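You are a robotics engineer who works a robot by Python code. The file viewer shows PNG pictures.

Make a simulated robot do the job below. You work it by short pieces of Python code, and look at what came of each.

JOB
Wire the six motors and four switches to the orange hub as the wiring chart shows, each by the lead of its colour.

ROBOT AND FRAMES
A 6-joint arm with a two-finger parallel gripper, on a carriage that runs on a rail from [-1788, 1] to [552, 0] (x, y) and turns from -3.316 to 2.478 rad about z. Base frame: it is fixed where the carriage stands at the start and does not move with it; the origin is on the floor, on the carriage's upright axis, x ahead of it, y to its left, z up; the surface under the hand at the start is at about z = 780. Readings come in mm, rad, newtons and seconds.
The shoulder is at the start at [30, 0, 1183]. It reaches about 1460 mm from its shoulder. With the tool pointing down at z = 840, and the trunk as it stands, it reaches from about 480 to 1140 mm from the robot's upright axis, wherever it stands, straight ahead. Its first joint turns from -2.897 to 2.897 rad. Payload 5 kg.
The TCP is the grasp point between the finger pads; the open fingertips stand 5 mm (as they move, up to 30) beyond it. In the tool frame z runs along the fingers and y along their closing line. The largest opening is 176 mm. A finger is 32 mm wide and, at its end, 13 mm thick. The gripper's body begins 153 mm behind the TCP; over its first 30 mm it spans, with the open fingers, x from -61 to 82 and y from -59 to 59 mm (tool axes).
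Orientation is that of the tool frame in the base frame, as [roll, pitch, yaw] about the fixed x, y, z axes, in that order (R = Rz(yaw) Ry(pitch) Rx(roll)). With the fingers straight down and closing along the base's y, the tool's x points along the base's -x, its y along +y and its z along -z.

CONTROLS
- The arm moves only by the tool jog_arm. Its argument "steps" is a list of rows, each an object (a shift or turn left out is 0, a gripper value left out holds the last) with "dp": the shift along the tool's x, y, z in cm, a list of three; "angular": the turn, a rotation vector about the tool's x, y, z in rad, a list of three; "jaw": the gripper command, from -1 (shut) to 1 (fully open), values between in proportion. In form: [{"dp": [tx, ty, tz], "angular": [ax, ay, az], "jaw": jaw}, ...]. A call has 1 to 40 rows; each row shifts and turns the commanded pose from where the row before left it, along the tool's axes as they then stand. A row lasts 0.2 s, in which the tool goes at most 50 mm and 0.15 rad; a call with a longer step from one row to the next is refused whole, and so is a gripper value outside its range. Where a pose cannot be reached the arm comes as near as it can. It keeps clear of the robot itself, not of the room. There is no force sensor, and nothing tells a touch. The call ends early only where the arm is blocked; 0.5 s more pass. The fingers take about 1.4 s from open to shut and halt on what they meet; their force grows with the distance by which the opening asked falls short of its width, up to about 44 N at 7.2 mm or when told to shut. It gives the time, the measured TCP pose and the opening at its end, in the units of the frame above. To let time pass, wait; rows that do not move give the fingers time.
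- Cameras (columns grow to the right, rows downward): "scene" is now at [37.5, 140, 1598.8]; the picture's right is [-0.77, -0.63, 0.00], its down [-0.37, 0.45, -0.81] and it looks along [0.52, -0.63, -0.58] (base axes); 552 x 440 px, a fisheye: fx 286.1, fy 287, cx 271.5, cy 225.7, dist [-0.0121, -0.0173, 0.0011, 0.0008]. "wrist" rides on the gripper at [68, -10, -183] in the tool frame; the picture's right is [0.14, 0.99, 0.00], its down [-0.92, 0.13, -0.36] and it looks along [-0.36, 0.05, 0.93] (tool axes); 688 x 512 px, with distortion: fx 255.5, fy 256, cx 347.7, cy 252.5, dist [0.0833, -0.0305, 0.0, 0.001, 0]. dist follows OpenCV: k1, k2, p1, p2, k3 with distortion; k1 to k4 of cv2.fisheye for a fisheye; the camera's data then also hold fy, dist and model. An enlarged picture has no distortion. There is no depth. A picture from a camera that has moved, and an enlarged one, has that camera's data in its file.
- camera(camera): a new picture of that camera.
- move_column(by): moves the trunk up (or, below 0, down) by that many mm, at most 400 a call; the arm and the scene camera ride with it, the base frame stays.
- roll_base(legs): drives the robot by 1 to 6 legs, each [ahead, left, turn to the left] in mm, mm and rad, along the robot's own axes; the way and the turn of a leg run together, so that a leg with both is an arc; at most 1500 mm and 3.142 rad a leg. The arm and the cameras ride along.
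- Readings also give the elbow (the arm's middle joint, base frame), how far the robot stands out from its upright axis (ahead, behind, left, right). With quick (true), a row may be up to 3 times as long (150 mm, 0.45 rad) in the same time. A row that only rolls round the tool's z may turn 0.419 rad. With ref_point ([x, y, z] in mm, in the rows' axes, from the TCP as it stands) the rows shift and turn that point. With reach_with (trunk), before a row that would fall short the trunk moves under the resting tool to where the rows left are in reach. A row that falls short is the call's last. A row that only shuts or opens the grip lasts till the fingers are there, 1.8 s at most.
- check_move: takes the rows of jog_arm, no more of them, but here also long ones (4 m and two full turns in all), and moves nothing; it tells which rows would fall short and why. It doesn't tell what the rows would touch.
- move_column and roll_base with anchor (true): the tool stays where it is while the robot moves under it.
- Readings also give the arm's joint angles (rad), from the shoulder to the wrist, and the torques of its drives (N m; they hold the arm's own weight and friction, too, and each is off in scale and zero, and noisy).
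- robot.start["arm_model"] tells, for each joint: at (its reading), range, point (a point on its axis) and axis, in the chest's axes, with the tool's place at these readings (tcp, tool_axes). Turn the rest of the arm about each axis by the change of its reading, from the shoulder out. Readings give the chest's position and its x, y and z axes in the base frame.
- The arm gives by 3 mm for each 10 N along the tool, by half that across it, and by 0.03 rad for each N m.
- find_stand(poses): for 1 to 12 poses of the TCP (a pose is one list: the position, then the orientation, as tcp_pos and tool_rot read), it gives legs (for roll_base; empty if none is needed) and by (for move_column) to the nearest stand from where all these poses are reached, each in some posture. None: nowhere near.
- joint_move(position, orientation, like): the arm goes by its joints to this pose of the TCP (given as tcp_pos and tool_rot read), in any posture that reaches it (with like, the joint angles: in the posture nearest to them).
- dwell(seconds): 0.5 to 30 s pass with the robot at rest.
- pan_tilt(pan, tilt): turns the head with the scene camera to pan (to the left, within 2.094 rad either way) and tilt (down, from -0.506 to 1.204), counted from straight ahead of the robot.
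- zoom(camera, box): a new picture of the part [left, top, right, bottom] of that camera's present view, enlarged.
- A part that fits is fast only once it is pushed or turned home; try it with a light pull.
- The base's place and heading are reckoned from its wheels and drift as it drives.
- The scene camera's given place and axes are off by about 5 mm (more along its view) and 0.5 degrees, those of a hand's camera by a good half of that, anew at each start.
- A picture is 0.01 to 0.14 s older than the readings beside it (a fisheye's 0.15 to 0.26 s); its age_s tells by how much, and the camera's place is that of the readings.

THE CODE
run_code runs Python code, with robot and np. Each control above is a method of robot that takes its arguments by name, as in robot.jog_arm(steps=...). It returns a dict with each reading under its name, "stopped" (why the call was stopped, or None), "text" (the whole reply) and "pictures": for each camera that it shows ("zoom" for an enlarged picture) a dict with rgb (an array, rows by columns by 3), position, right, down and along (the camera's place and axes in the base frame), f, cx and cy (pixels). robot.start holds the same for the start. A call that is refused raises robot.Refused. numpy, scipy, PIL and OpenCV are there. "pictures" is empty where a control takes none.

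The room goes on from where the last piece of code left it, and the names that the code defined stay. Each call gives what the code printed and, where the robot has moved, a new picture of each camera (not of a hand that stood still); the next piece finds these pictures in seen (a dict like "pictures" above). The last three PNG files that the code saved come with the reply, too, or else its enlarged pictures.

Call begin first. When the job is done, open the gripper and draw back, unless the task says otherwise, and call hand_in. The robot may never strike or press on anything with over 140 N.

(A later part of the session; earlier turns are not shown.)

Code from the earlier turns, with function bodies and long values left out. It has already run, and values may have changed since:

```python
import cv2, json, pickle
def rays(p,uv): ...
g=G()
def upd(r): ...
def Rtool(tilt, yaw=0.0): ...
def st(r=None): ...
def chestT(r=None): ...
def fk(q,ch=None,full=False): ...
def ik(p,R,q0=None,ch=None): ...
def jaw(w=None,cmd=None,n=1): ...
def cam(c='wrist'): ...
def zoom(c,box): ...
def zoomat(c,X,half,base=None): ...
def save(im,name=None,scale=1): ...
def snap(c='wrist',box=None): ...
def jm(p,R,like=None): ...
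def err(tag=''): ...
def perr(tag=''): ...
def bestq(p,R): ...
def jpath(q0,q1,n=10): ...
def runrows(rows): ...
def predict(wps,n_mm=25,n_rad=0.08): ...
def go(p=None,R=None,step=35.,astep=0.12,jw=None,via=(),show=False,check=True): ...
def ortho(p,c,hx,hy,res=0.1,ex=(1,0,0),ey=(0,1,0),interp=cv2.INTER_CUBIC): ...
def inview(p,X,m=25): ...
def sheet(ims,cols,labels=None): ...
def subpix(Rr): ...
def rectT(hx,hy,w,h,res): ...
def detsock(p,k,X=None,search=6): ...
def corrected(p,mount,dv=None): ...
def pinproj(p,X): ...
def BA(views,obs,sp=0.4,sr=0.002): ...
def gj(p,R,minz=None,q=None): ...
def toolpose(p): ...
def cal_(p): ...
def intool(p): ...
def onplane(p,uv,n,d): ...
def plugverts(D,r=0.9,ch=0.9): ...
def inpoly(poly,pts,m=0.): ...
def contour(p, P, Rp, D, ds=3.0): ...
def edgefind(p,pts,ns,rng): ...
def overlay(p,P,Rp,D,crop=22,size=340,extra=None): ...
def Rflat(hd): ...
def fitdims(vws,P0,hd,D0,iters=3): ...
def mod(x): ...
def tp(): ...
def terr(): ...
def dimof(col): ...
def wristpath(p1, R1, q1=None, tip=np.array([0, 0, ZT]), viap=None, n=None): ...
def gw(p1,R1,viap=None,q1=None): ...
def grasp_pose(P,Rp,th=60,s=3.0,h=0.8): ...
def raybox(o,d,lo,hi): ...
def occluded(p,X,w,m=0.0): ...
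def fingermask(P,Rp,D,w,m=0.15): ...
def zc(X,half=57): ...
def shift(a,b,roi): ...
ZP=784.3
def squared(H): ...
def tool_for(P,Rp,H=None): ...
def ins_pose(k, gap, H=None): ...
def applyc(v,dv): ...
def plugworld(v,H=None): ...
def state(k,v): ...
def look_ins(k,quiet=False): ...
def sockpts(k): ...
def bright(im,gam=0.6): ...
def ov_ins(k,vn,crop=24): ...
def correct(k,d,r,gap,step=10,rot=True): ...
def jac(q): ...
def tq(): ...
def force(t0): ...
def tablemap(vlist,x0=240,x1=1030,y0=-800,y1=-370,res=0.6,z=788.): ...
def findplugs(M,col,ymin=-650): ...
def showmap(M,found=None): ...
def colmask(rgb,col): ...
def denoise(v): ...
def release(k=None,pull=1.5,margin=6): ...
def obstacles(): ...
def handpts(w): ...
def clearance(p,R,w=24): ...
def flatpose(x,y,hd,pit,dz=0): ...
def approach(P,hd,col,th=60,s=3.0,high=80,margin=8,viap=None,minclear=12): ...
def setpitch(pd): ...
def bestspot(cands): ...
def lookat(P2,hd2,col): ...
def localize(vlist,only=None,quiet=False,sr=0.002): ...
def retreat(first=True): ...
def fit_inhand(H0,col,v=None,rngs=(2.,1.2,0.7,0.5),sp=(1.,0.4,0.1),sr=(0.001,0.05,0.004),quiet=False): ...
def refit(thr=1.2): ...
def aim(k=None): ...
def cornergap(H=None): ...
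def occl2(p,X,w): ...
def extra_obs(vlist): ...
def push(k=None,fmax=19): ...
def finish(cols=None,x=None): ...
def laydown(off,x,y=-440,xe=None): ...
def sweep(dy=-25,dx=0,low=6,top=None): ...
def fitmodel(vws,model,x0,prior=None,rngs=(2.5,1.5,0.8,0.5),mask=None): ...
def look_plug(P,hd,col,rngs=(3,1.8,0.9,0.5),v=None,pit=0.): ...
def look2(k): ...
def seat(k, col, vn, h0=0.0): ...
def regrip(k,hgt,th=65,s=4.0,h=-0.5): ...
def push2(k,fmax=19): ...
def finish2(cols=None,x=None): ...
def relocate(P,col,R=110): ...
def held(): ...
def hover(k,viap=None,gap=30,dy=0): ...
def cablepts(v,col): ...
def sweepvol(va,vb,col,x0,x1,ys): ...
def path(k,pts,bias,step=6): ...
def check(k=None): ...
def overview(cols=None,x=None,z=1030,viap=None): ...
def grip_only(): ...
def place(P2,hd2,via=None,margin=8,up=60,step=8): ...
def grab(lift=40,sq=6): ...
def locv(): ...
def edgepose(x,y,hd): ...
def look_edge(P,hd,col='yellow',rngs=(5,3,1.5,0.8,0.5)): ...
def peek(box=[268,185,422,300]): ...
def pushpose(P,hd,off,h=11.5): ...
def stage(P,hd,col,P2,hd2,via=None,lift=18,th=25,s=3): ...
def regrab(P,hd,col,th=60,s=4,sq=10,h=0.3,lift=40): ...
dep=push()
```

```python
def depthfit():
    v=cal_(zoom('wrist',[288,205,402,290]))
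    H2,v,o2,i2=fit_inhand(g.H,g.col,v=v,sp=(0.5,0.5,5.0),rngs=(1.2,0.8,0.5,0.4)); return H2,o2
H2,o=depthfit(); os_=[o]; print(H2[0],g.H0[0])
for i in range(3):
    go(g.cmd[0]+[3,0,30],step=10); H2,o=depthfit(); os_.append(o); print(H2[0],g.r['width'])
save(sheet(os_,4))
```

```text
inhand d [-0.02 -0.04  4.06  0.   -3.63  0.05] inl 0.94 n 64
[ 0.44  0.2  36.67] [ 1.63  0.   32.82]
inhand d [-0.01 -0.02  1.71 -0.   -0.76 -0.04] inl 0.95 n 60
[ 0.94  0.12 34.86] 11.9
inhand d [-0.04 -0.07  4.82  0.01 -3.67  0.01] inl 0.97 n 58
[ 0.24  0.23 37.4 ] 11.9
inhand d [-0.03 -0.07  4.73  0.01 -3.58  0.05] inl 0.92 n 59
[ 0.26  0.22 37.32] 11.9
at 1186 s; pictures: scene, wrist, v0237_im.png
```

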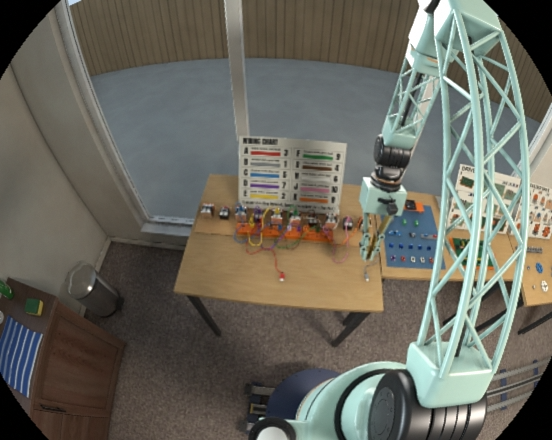

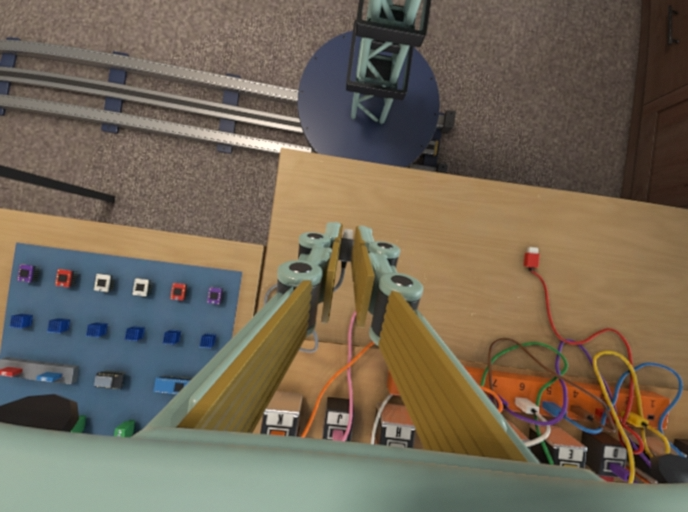

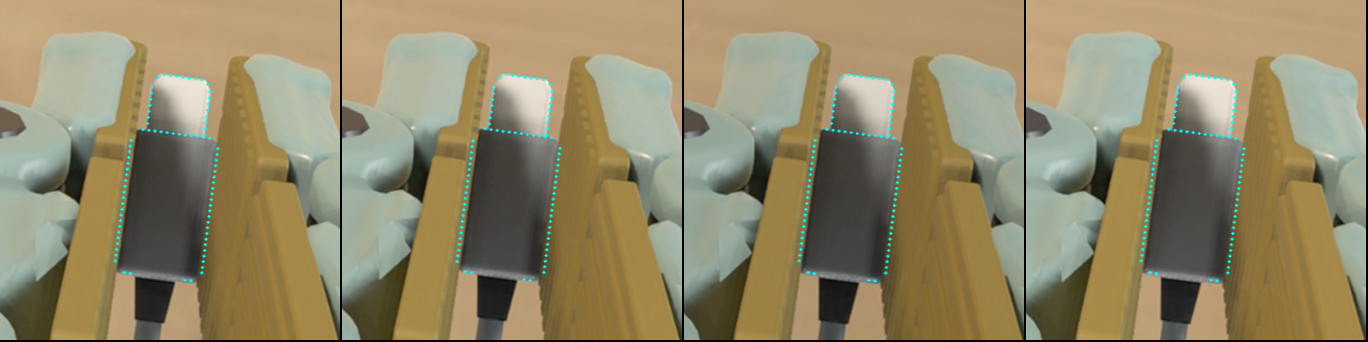

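```python
go([350,-515,1150],step=18); held(); s1=zoom('scene',[320,130,440,310])
go([360,-505,1310],step=14); upd(robot.dwell(seconds=2)); held()
s2=zoom('scene',[320,100,470,310]); save(np.hstack([cv2.resize(s1['rgb'],(370,552)),cv2.resize(s2['rgb'],(394,552))])); st()
```

```text
t 1194.3 p [ 359.  -503.5 1311.5] z [-0.    0.37 -0.93] y [1.   0.01 0.  ] w 11.9 q [ 0.07  0.32  0.    2.08 -0.03  1.13 -0.06] trunk [-300.0, 50.0]
at 1194 s; pictures: scene, wrist, v0238_im.png
```

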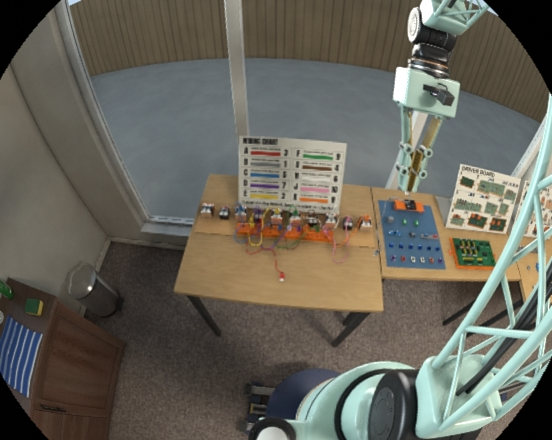

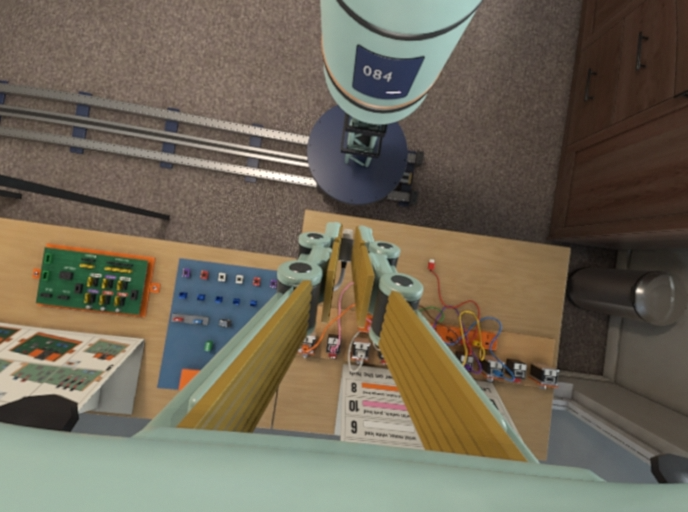

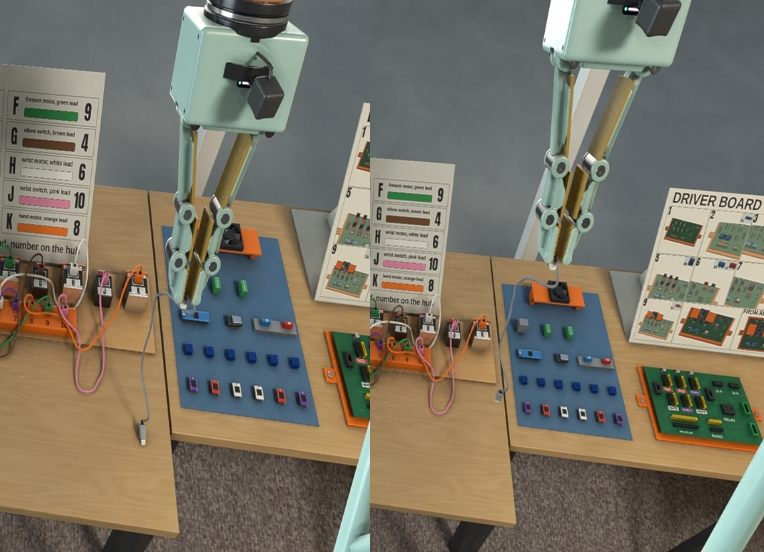

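```python
pA=np.array(g.r['tcp_pos'],float); sA=s2; print(s2['rgb'].shape)
go([600,-480,1310],step=16); go([850,-470,1310],step=16); upd(robot.dwell(seconds=3)); held()
pB=np.array(g.r['tcp_pos'],float); sB=zoom('scene',[130,110,280,320]); save(sA); save(sB); save(zoom('wrist',[280,200,420,340]))
```

```text
(552, 552, 3)
at 1206 s; pictures: scene, wrist, v0239_im.png, v0240_im.png, v0241_im.png
```

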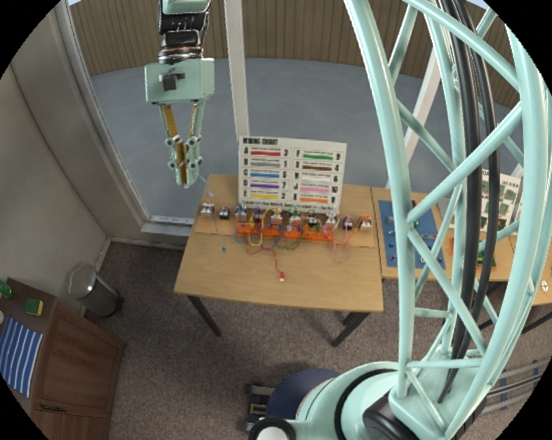

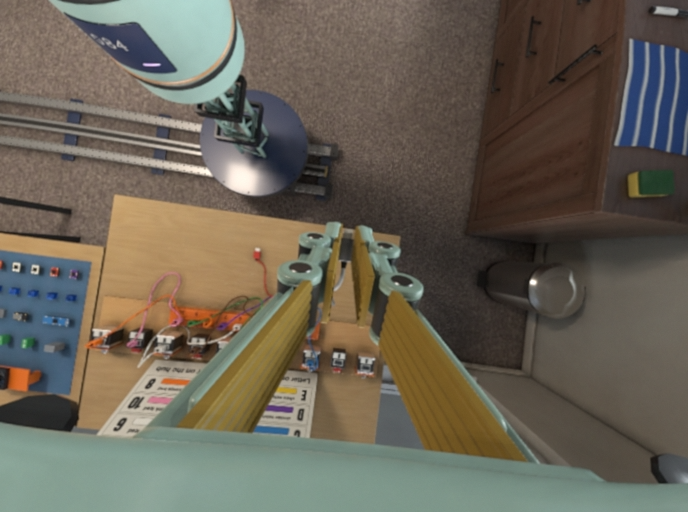

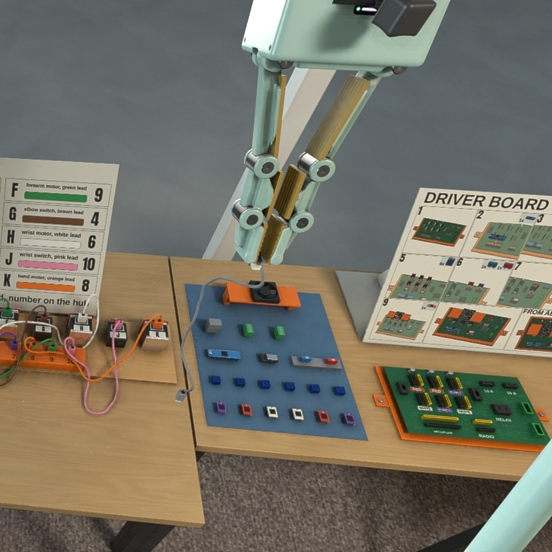

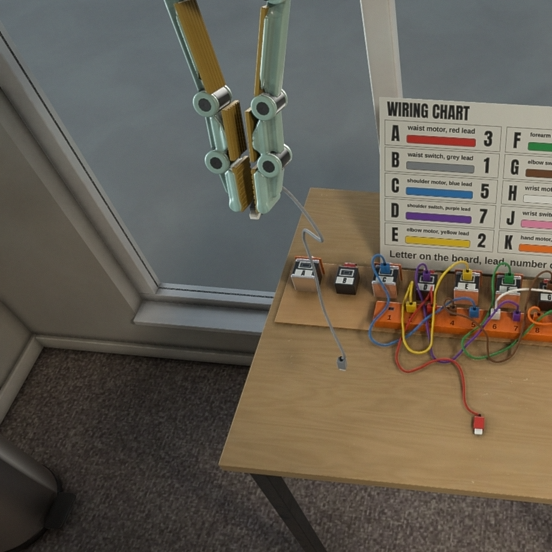

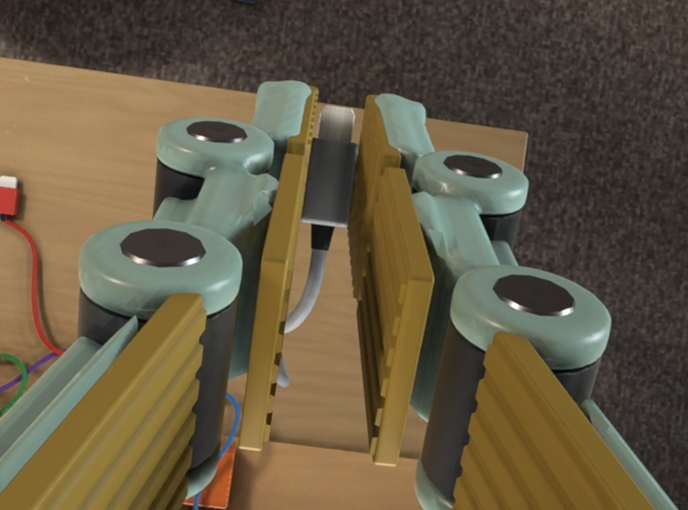

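```python
rA=rays(sA,[[180,398]])[0]; rB=rays(sB,[[342,365]])[0]
oA=np.array(sA['position'])-pA; oB=np.array(sB['position'])-pB
t_=np.linalg.lstsq(np.c_[rA,-rB],oB-oA,rcond=None)[0]; offA=oA+t_[0]*rA; offB=oB+t_[1]*rB; off=(offA+offB)/2; print(offA,offB)
```

```text
[ -28.12  -17.28 -351.92] [ -28.23  -15.74 -352.82]
at 1206 s; pictures: none, as the robot has not moved
```

```python
laydown(off,862,-440,xe=900); held(); s1=zoom('scene',[150,170,290,320]); save(s1)
```

```text
go err [-2.87  0.49  2.83] [ 4.  -0.5 -2. ] mrad
go err [-1.2   2.09  3.93] [-3.  -0.6 -0. ] mrad
at 1218 s; pictures: scene, wrist, v0242_im.png
```

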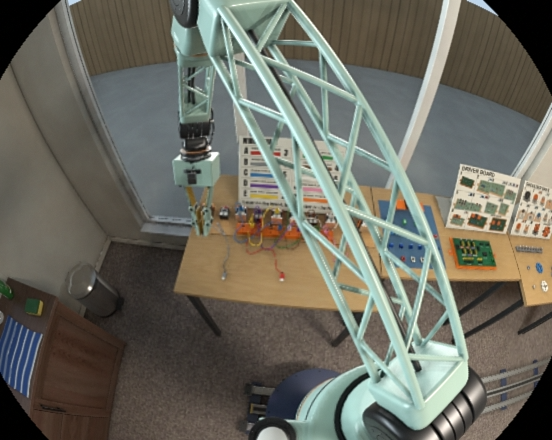

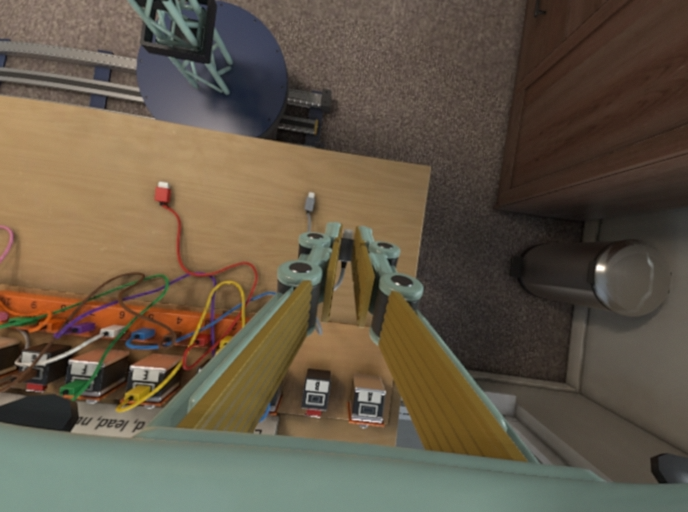

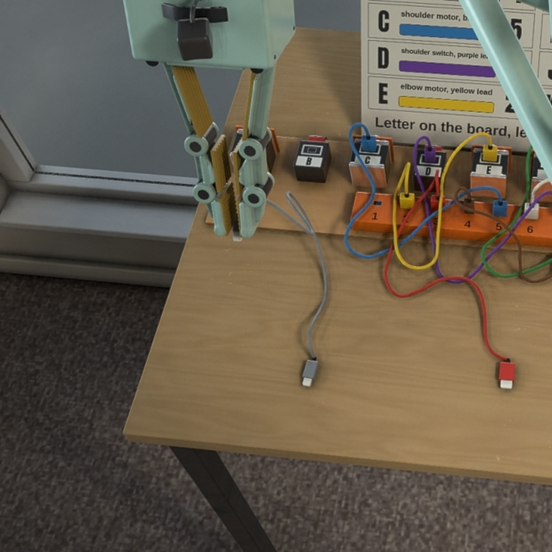

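```python
g.ov=[]; go([932,-500,900],step=12); go([935,-470,850],step=10); held()
place(np.array([935,-450.]),0); jaw(60); f=overview(['grey','red'],820)
```

```text
grey [([933.0, -450.0], 6, 88, 28.6, 14.2), ([842.0, -469.0], 6, 72, 20.9, 12.5)]
red [([632.0, -488.0], 0, 42, 18.6, 17.4)]
at 1232 s; pictures: scene, wrist, v0243_im.png
```

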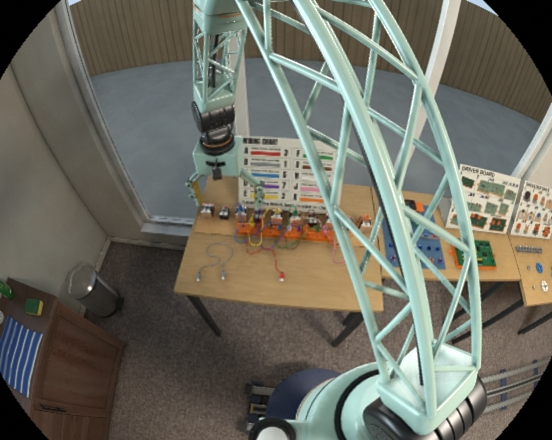

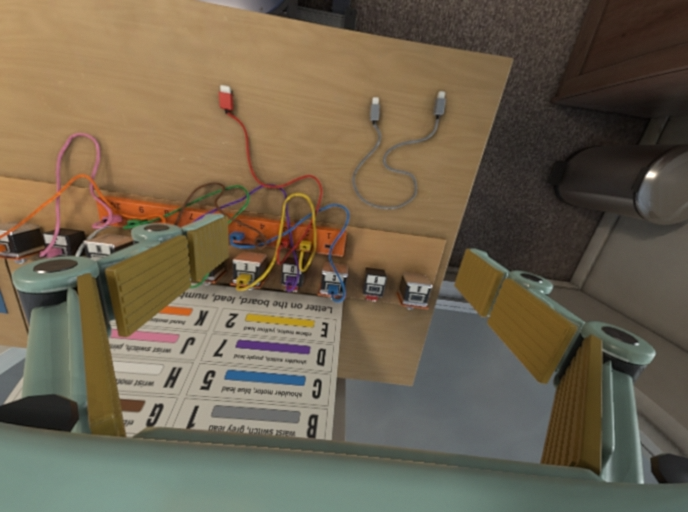

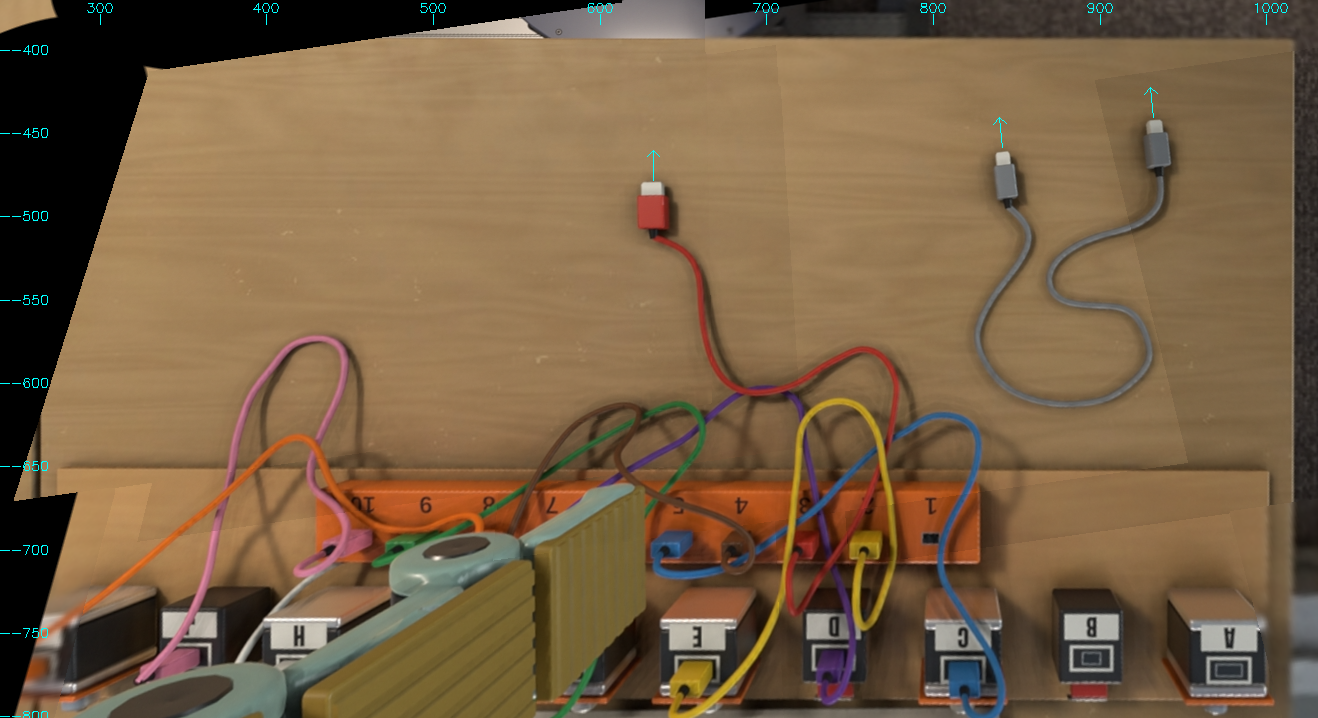

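```python
g.ov=[]; P,hd,info=lookat(np.array([842,-469.]),6,'grey'); Pr,hr,info=lookat(np.array([933,-450.]),5,'grey'); save(sheet(g.ov,2))
bestspot([(P[:2],hd),(Pr[:2],hr),([860,-440],10),([870,-440],15)])
```

```text
plug [ 842.2  -468.22    6.83    0.  ] inl 0.97 n 189
plug [ 933.72 -448.9     5.7     0.  ] inl 0.80 n 208
[ 842.2  -468.22] 6.828757337992518 (44, 17, 'plugC')
[ 933.72 -448.9 ] 5.704303820118088 (107, 40, 'A')
[860, -440] 10 (82, 28, 'hub')
[870, -440] 15 (113, 45, 'hub')
at 1232 s; pictures: v0244_im.png
```

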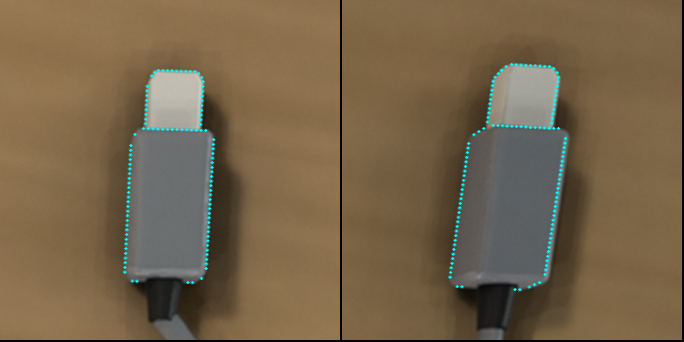

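```python
def stage(P,hd,col,P2,hd2,via=None,lift=18,th=25,s=3,sq=10):
    approach(np.r_[P[:2],ZP],hd,col,th=th,s=s,high=45); g.pk['h']=0.4; grab(lift=lift,sq=sq); place(P2,hd2,via=via,up=60); jaw(60)
    try: P,hd,info=relocate(P2,col)
    finally: save(sheet(g.ov[-4:],4))
    if info['inl']<0.7: raise RuntimeError('check staged plug')
    return P,hd
P,hd=stage(P,hd,'grey',np.array([858,-436.]),12,th=20,s=1); print(P,hd)
```

```text
clearance (268, 132, 'plug2')
plug [ 842.03 -469.29    6.71    0.  ] inl 1.00 n 139
plug [ 842.47 -469.46    6.72    0.  ] inl 1.00 n 139
plug [ 842.29 -469.4     6.69    0.  ] inl 0.98 n 138
plug [ 842.32 -469.62    6.72    0.  ] inl 0.99 n 135
in tool [ 3.04 -0.29 32.73] want [ 3.17 -0.01 32.18] dtq [ 0.84  0.58 -0.91 -0.19  0.04  0.1 ] z meas-cmd 1.244683917762245
width 11.8
inhand d [ 0.04 -0.44 -0.03  0.01 11.31  0.1 ] inl 0.88 n 59
inhand d [ 0.08 -0.03 -0.01 -0.01  1.03  0.03] inl 0.93 n 58
inhand d [-0.01 -0.01 -0.01 -0.01  0.3   0.01] inl 0.90 n 59
inhand d [ 0.02 -0.01 -0.01 -0.01  0.33  0.04] inl 0.91 n 55
H [ 2.53  0.1  34.78] pitch 27.4 corner gap -9.4
plug [ 858.85 -435.14   11.83    0.  ] inl 1.00 n 138
clearance 60 (92, 32, 'hub') 55 (115, 46, 'hub')
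[ 858.85 -435.14  784.3 ] 11.826156019705838
at 1249 s; pictures: scene, wrist, v0245_im.png
```

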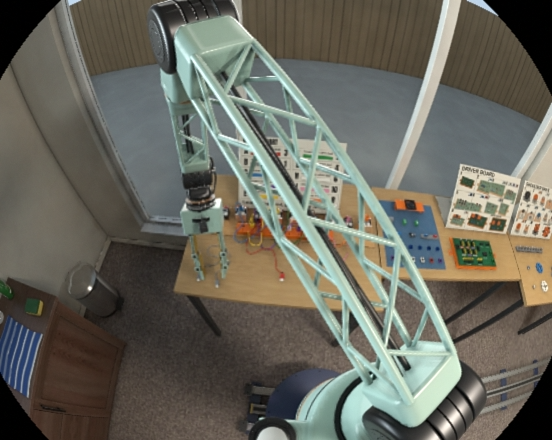

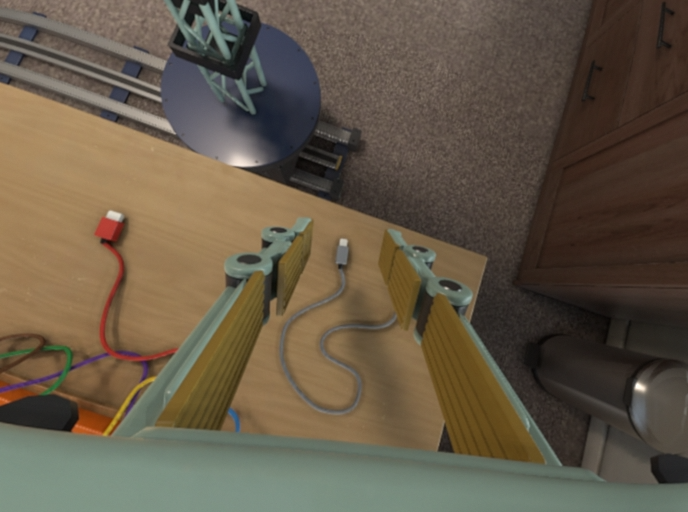

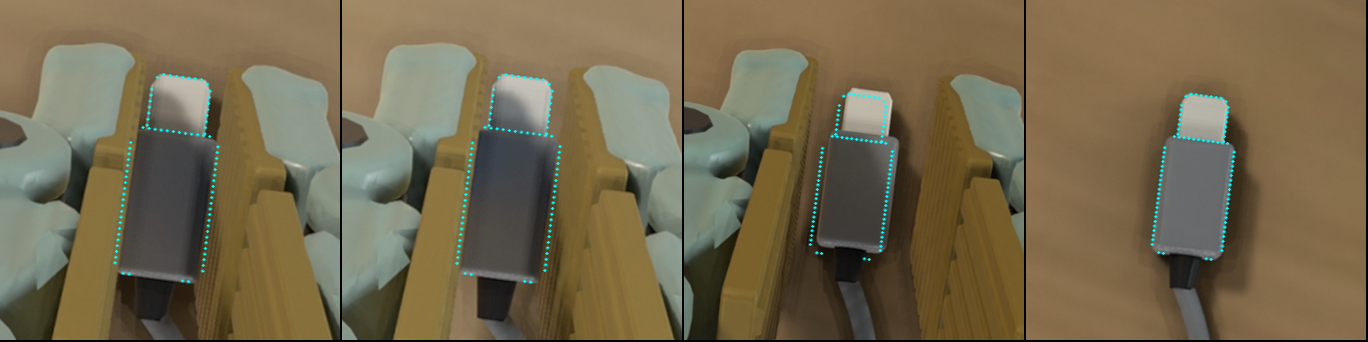

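```python
approach(P,hd,'grey',th=60,s=4,high=70); g.pk['h']=0.4; grab(sq=10); save(sheet(g.ov,4))
```

```text
clearance (93, 32, 'hub')
plug [ 859.41 -434.46   11.84    0.  ] inl 1.00 n 133
plug [ 858.51 -434.86   11.97    0.  ] inl 1.00 n 131
plug [ 858.64 -435.34   11.95    0.  ] inl 1.00 n 132
plug [ 858.48 -435.35   11.77    0.  ] inl 1.00 n 132
in tool [-4.77  0.26 41.38] want [-4.67  0.11 41.23] dtq [ 0.03  0.07  0.14 -0.03  0.01  0.01] z meas-cmd 0.6435935394490571
width 12.1
inhand d [-0.36 -0.42 -0.02  0.    0.63  0.16] inl 1.00 n 52
inhand d [ 0.02 -0.01 -0.02  0.01  0.05  0.12] inl 1.00 n 52
inhand d [ 0.03 -0.04 -0.01  0.01  0.32  0.07] inl 0.98 n 52
inhand d [ 0.03 -0.05 -0.    0.    0.31  0.12] inl 1.00 n 52
H [-4.48 -0.37 41.61] pitch 60.6 corner gap 0.7
at 1260 s; pictures: scene, wrist, v0246_im.png
```

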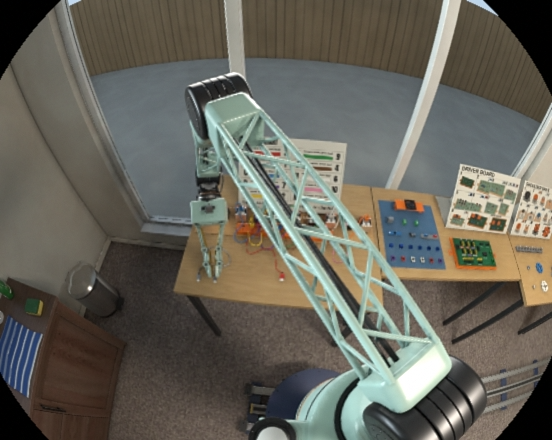

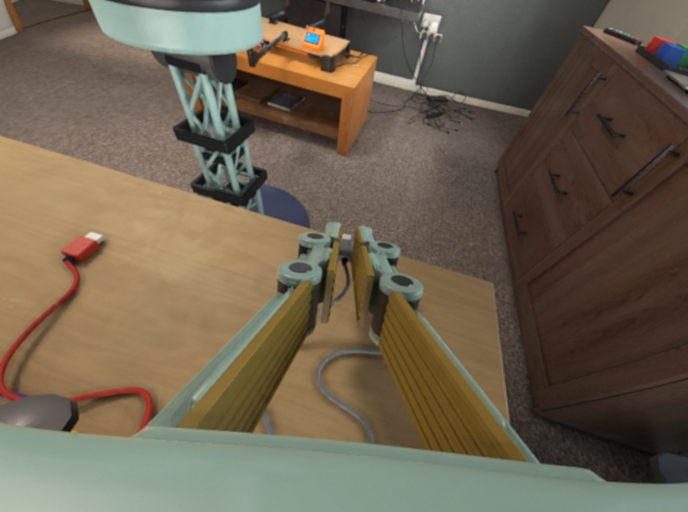

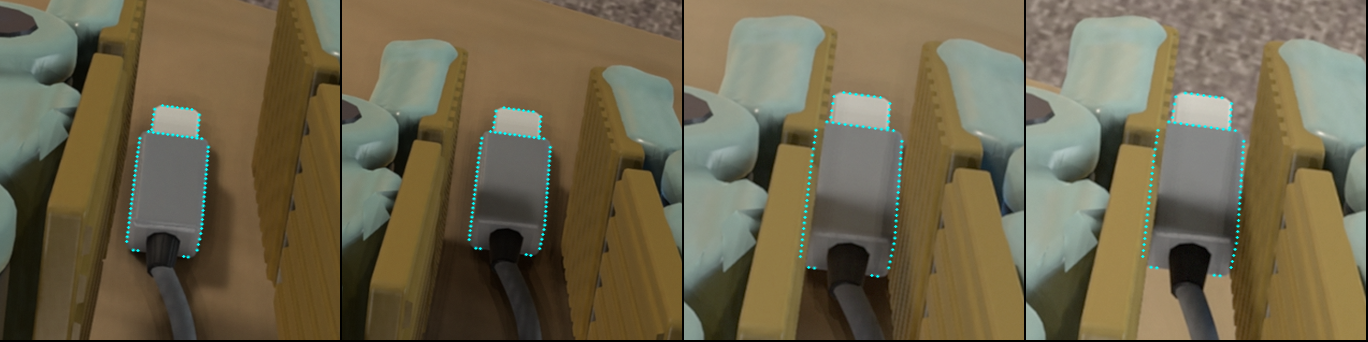

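```python
hover('1',viap=[[855,-460,900],[815,-610,930]],gap=60)
```

```text
inhand d [ 0.07  0.11 -0.01  0.01 -1.34  0.12] inl 1.00 n 50
plug moved in hand; H [-4.38 -0.32 41.46] pitch 59.9
loc ['L1', 'L4', 'LB', 'LD', 'LE', 'LD'] [-0.11 -0.33 -0.77] [ 0.9 -0.3  1.6] chi2 15.4
1 tip off [ 0.27  0.71 60.05] rot mrad [ 1.3  0.2 -1.7]
corner gap 0.3
at 1267 s; pictures: scene, wrist, v0247_im.png, v0248_im.png
```

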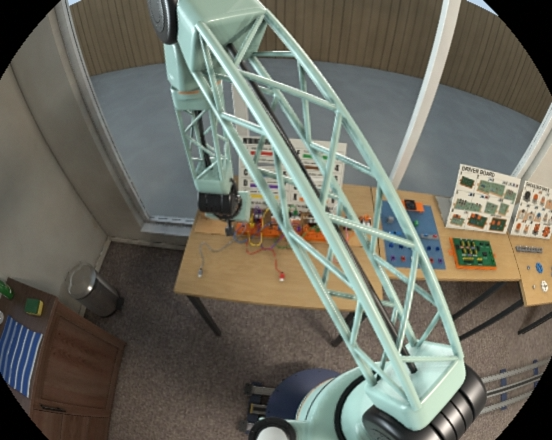

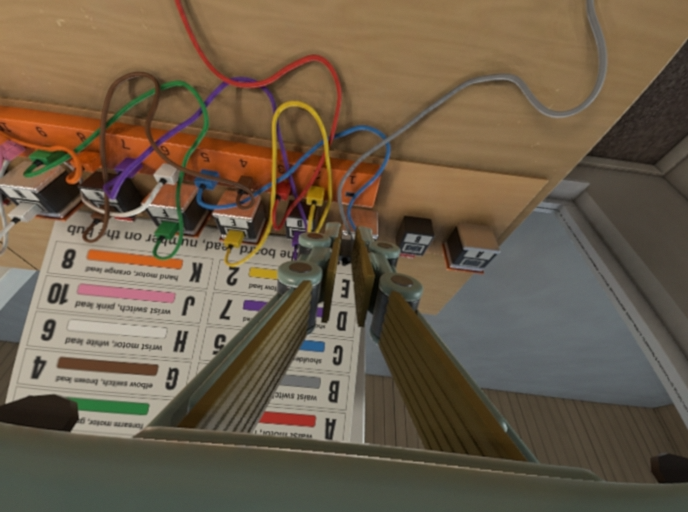

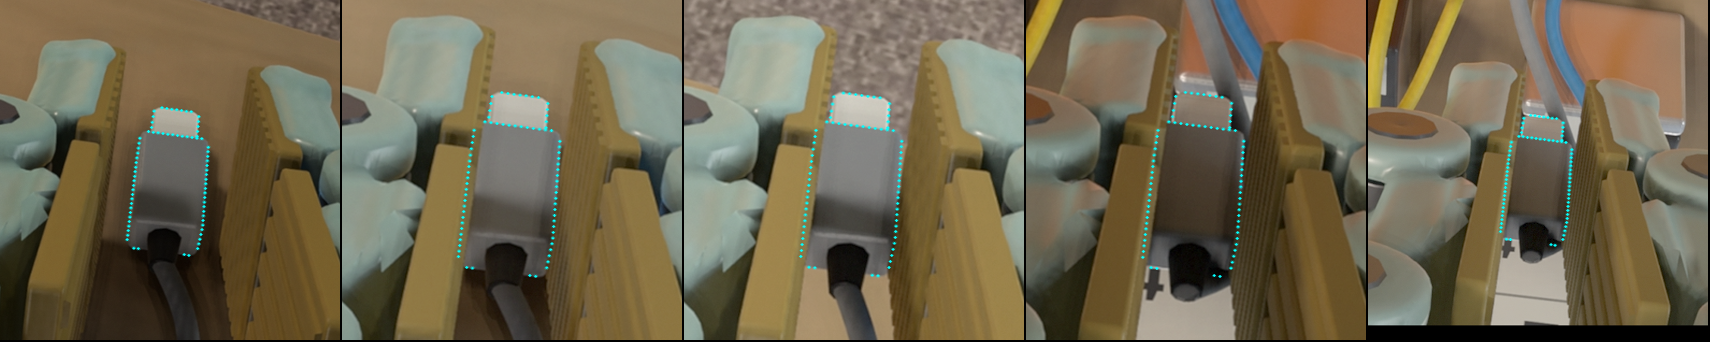

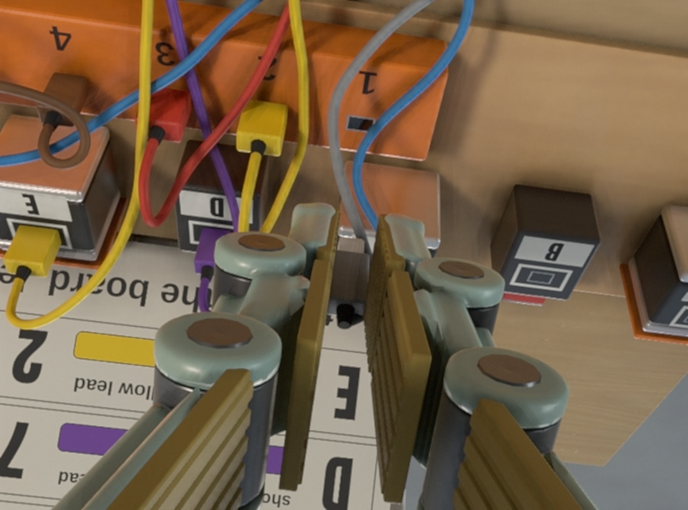

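```python
bias=np.array([0.3,0.6,0.]); vA=locv()
path('1',[(45,0,62),(50,0,50),(-12,0,50)],bias,step=9); held()
vB=locv(); save(bright(vB['rgb'],0.8))
sweepvol(vA,vB,'blue',780,850,[-660,-670,-680,-690,-700,-710])
```

```text
blue [ 819. -660.  812.] 14.3
blue [ 814. -670.  811.] 13.5
blue [ 808. -680.  813.] 12.8
blue [ 803. -690.  822.] 13.6
blue [ 804.  -700.   811.5] 13.4
blue [ 805. -710.  800.] 7.7
at 1274 s; pictures: scene, wrist, v0249_im.png
```

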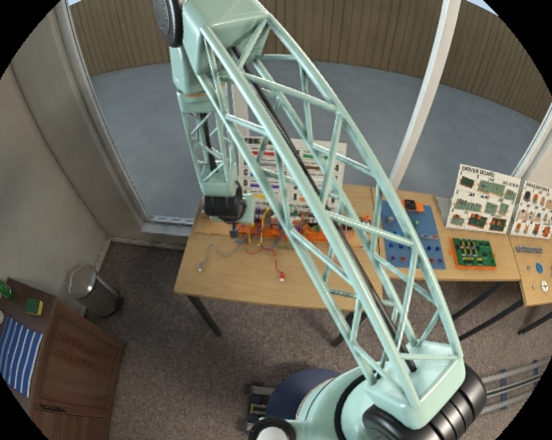

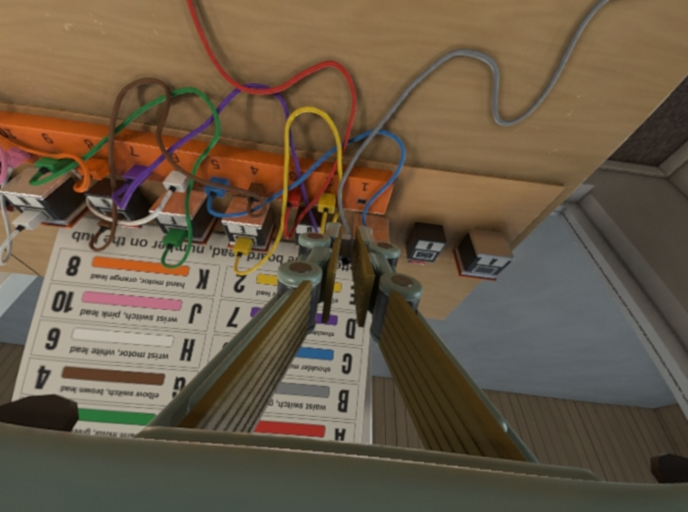

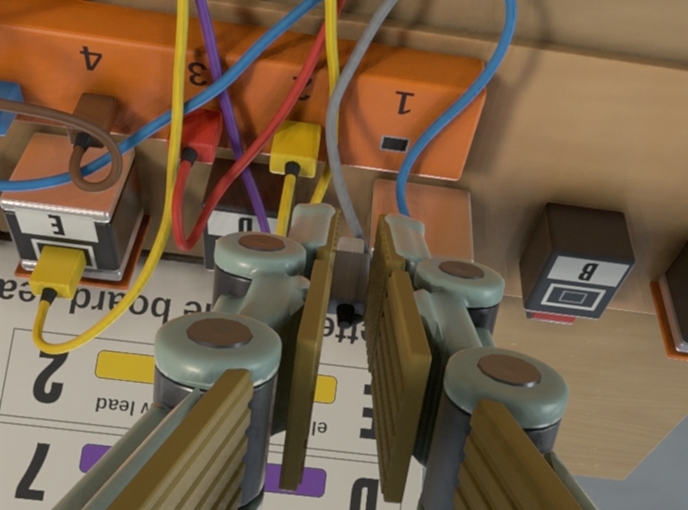

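```python
ims=[]
def peek(box=[268,165,422,280]):
    v=cal_(zoom('wrist',box)); ims.append(bright(v['rgb'],0.7)); return v
path('1',[(-10,0,32)],bias,step=5); peek()
path('1',[(-8,0,18)],bias,step=5); peek()
path('1',[(0,0,16)],bias,step=4); peek()
save(sheet(ims,2)); print(g.r['width'])
```

```text
12.1
at 1277 s; pictures: scene, wrist, v0250_im.png
```

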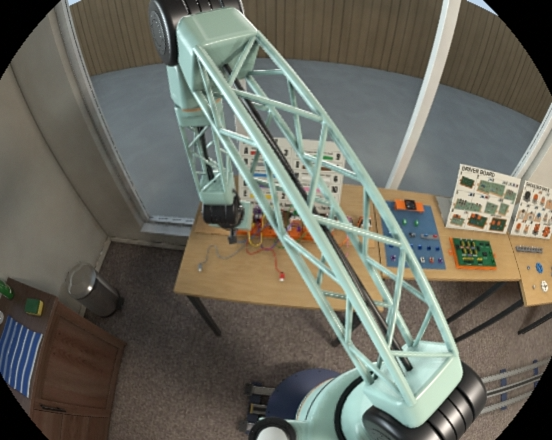

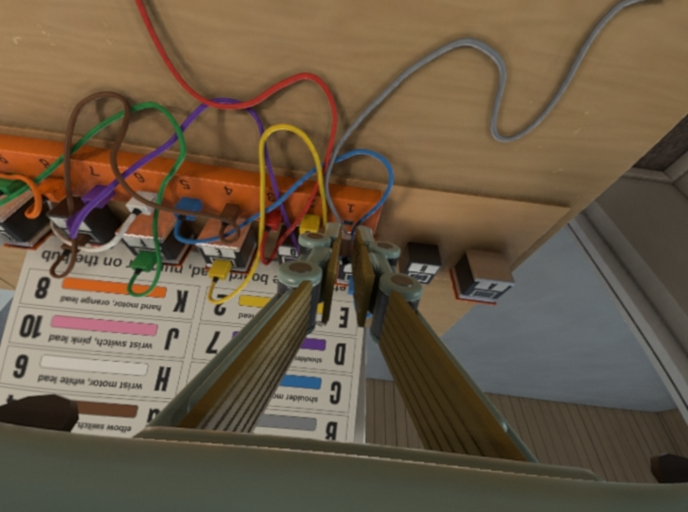

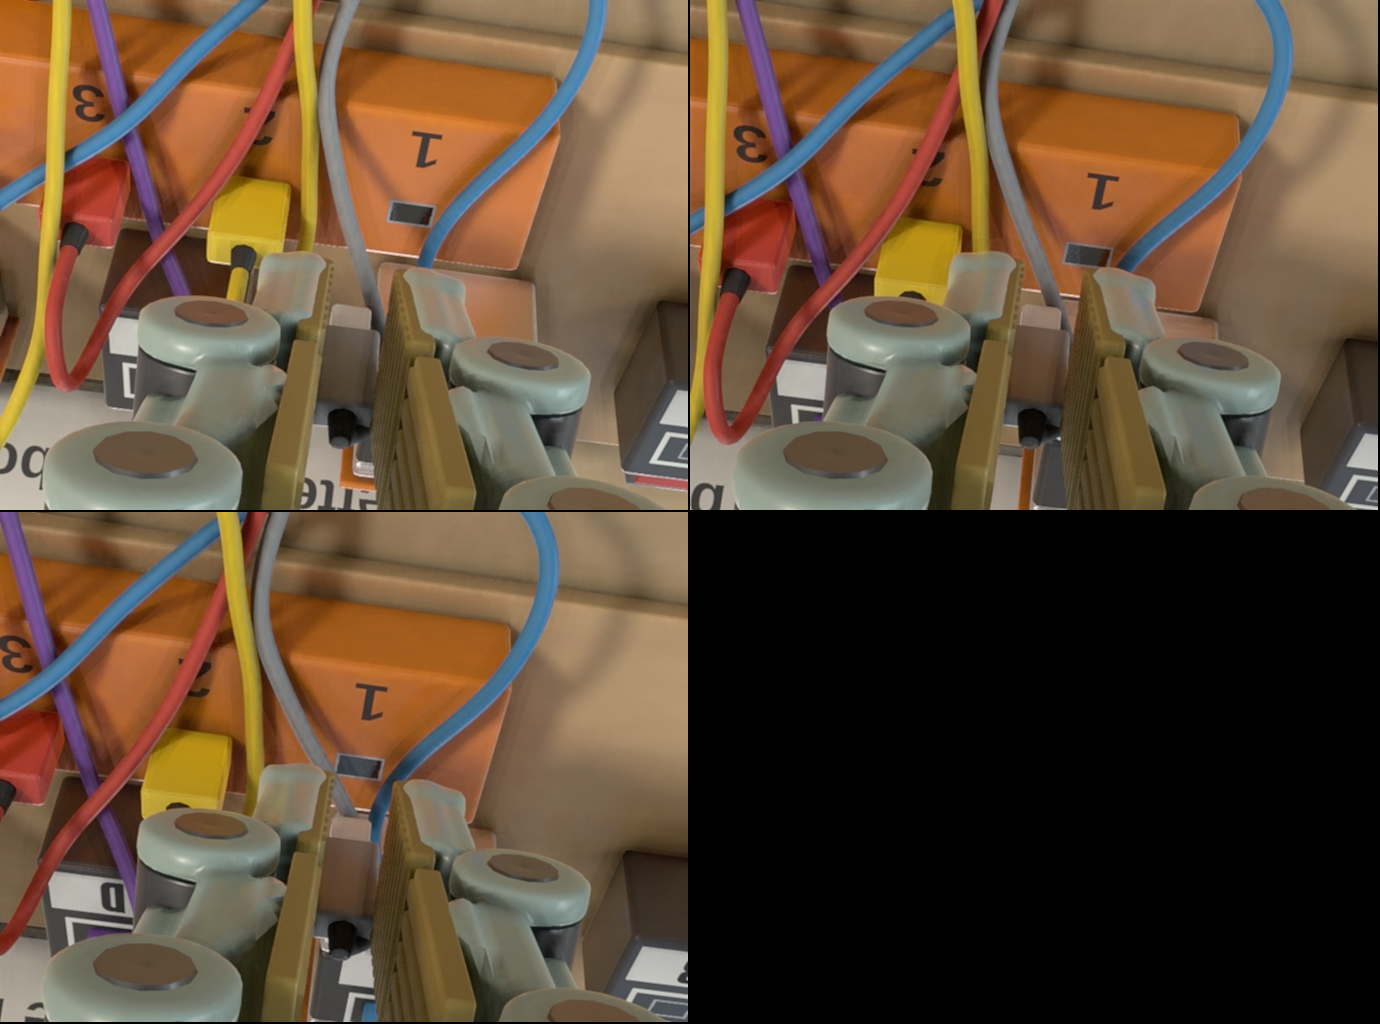

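```python
path('1',[(0,7,14),(0,7,6)],bias,step=4); d,r,vw,vn,u=look_ins('1')
bias=bias+0.7*(d-np.array([0,7,6.])); print(bias)
ims=[]
path('1',[(0,7,2.2),(0,0,2.2)],bias,step=3); peek([288,185,402,270])
path('1',[(-5,-3,2.2)],bias,step=3); peek([288,185,402,270])
path('1',[(9,-3,2.2)],bias,step=3); peek([288,185,402,270])
path('1',[(0,0,2.8)],bias,step=3); peek([288,185,402,270])
save(sheet(ims,2)); d,r,vw,vn,u=look_ins('1'); print(g.r['width'])
```

```text
1 tip off [-0.97  5.55  6.86] rot mrad [ 3.9  1.3 -3.2]
[-0.38 -0.42  0.6 ]
loc ['LB'] [ 0.11  0.09 -0.06] [ 0.2 -0.1  0.3] chi2 0.1
1 tip off [0.32 0.58 2.95] rot mrad [-2.  -1.4 -1.3]
12.1
at 1283 s; pictures: scene, wrist, v0251_im.png
```

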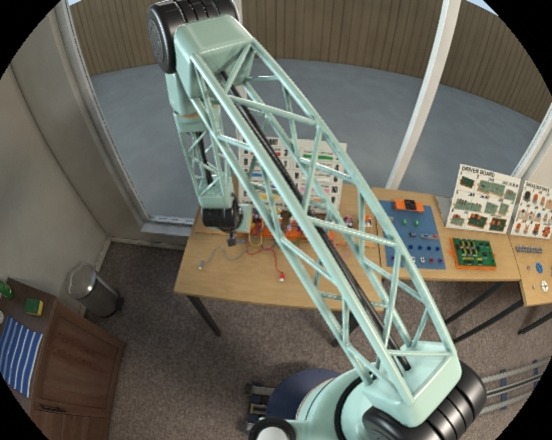

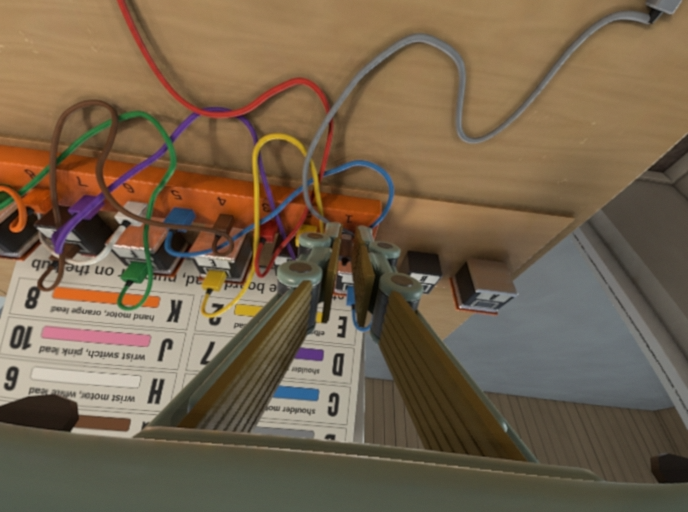

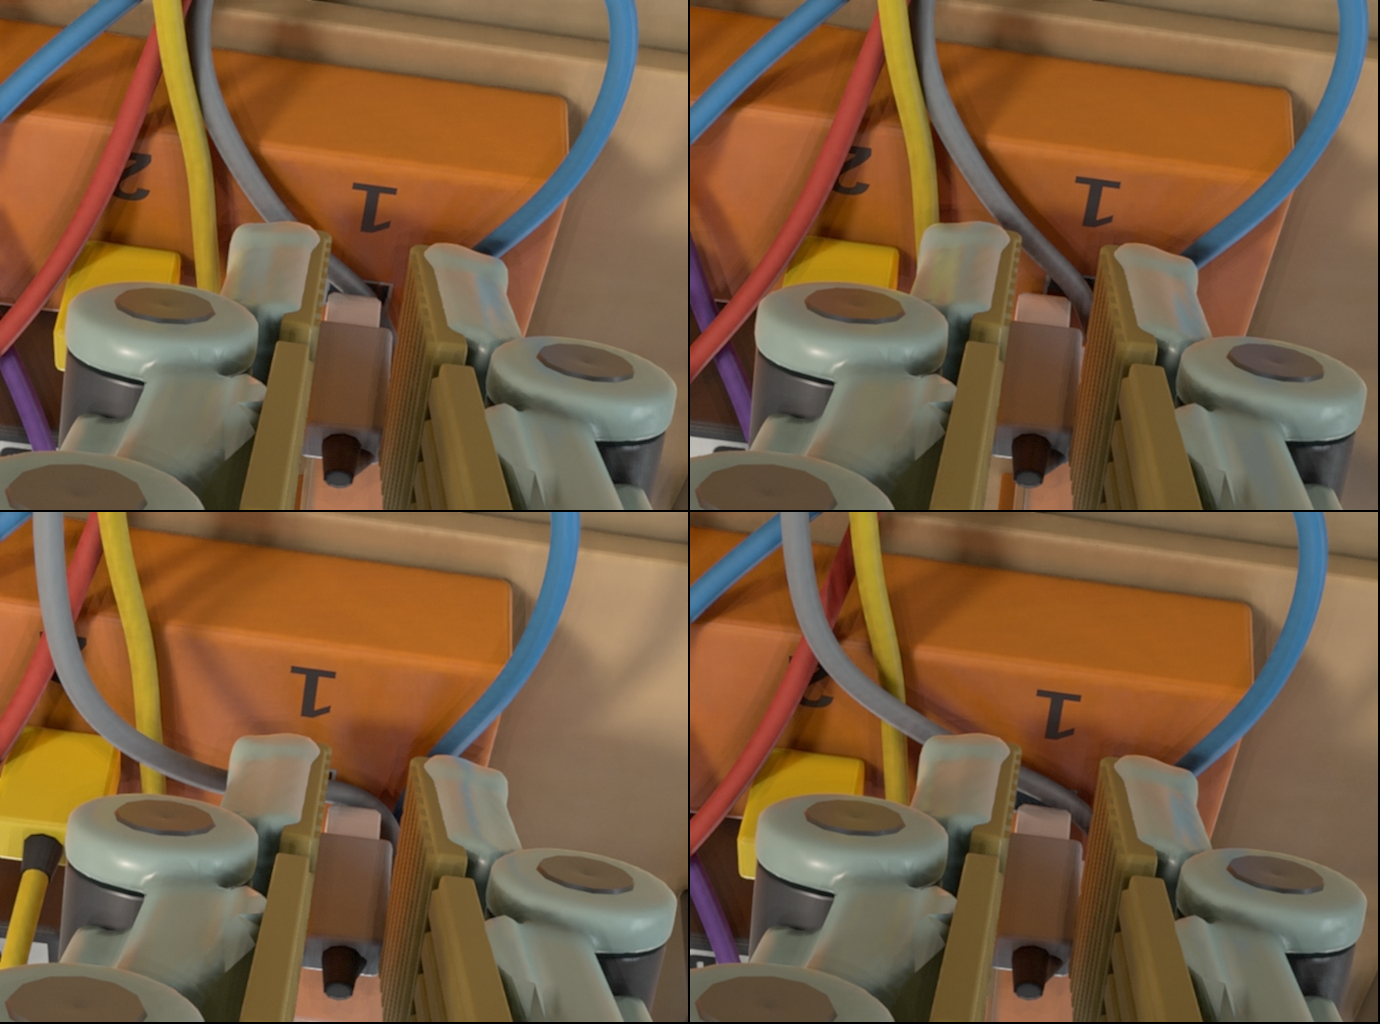

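```python
ims=[]
path('1',[(0,6,2.0),(3,16,2.0)],bias,step=3); peek([288,185,402,270])
path('1',[(-3,8,2.0)],bias,step=3); peek([288,185,402,270])
path('1',[(-3,0,2.2)],bias,step=3); peek([288,185,402,270])
path('1',[(0,0,2.8)],bias,step=3); peek([288,185,402,270])
save(sheet(ims,2)); d,r,vw,vn,u=look_ins('1'); print(g.r['width']); save(zoom('scene',[205,205,275,265]))
```

```text
loc ['LB'] [ 0.24 -0.26  0.54] [-1.3 -0.7  0.2] chi2 1.4
1 tip off [0.7  0.48 2.49] rot mrad [-4.1  2.  -1.8]
12.1
at 1288 s; pictures: scene, wrist, v0252_im.png, v0253_im.png
```

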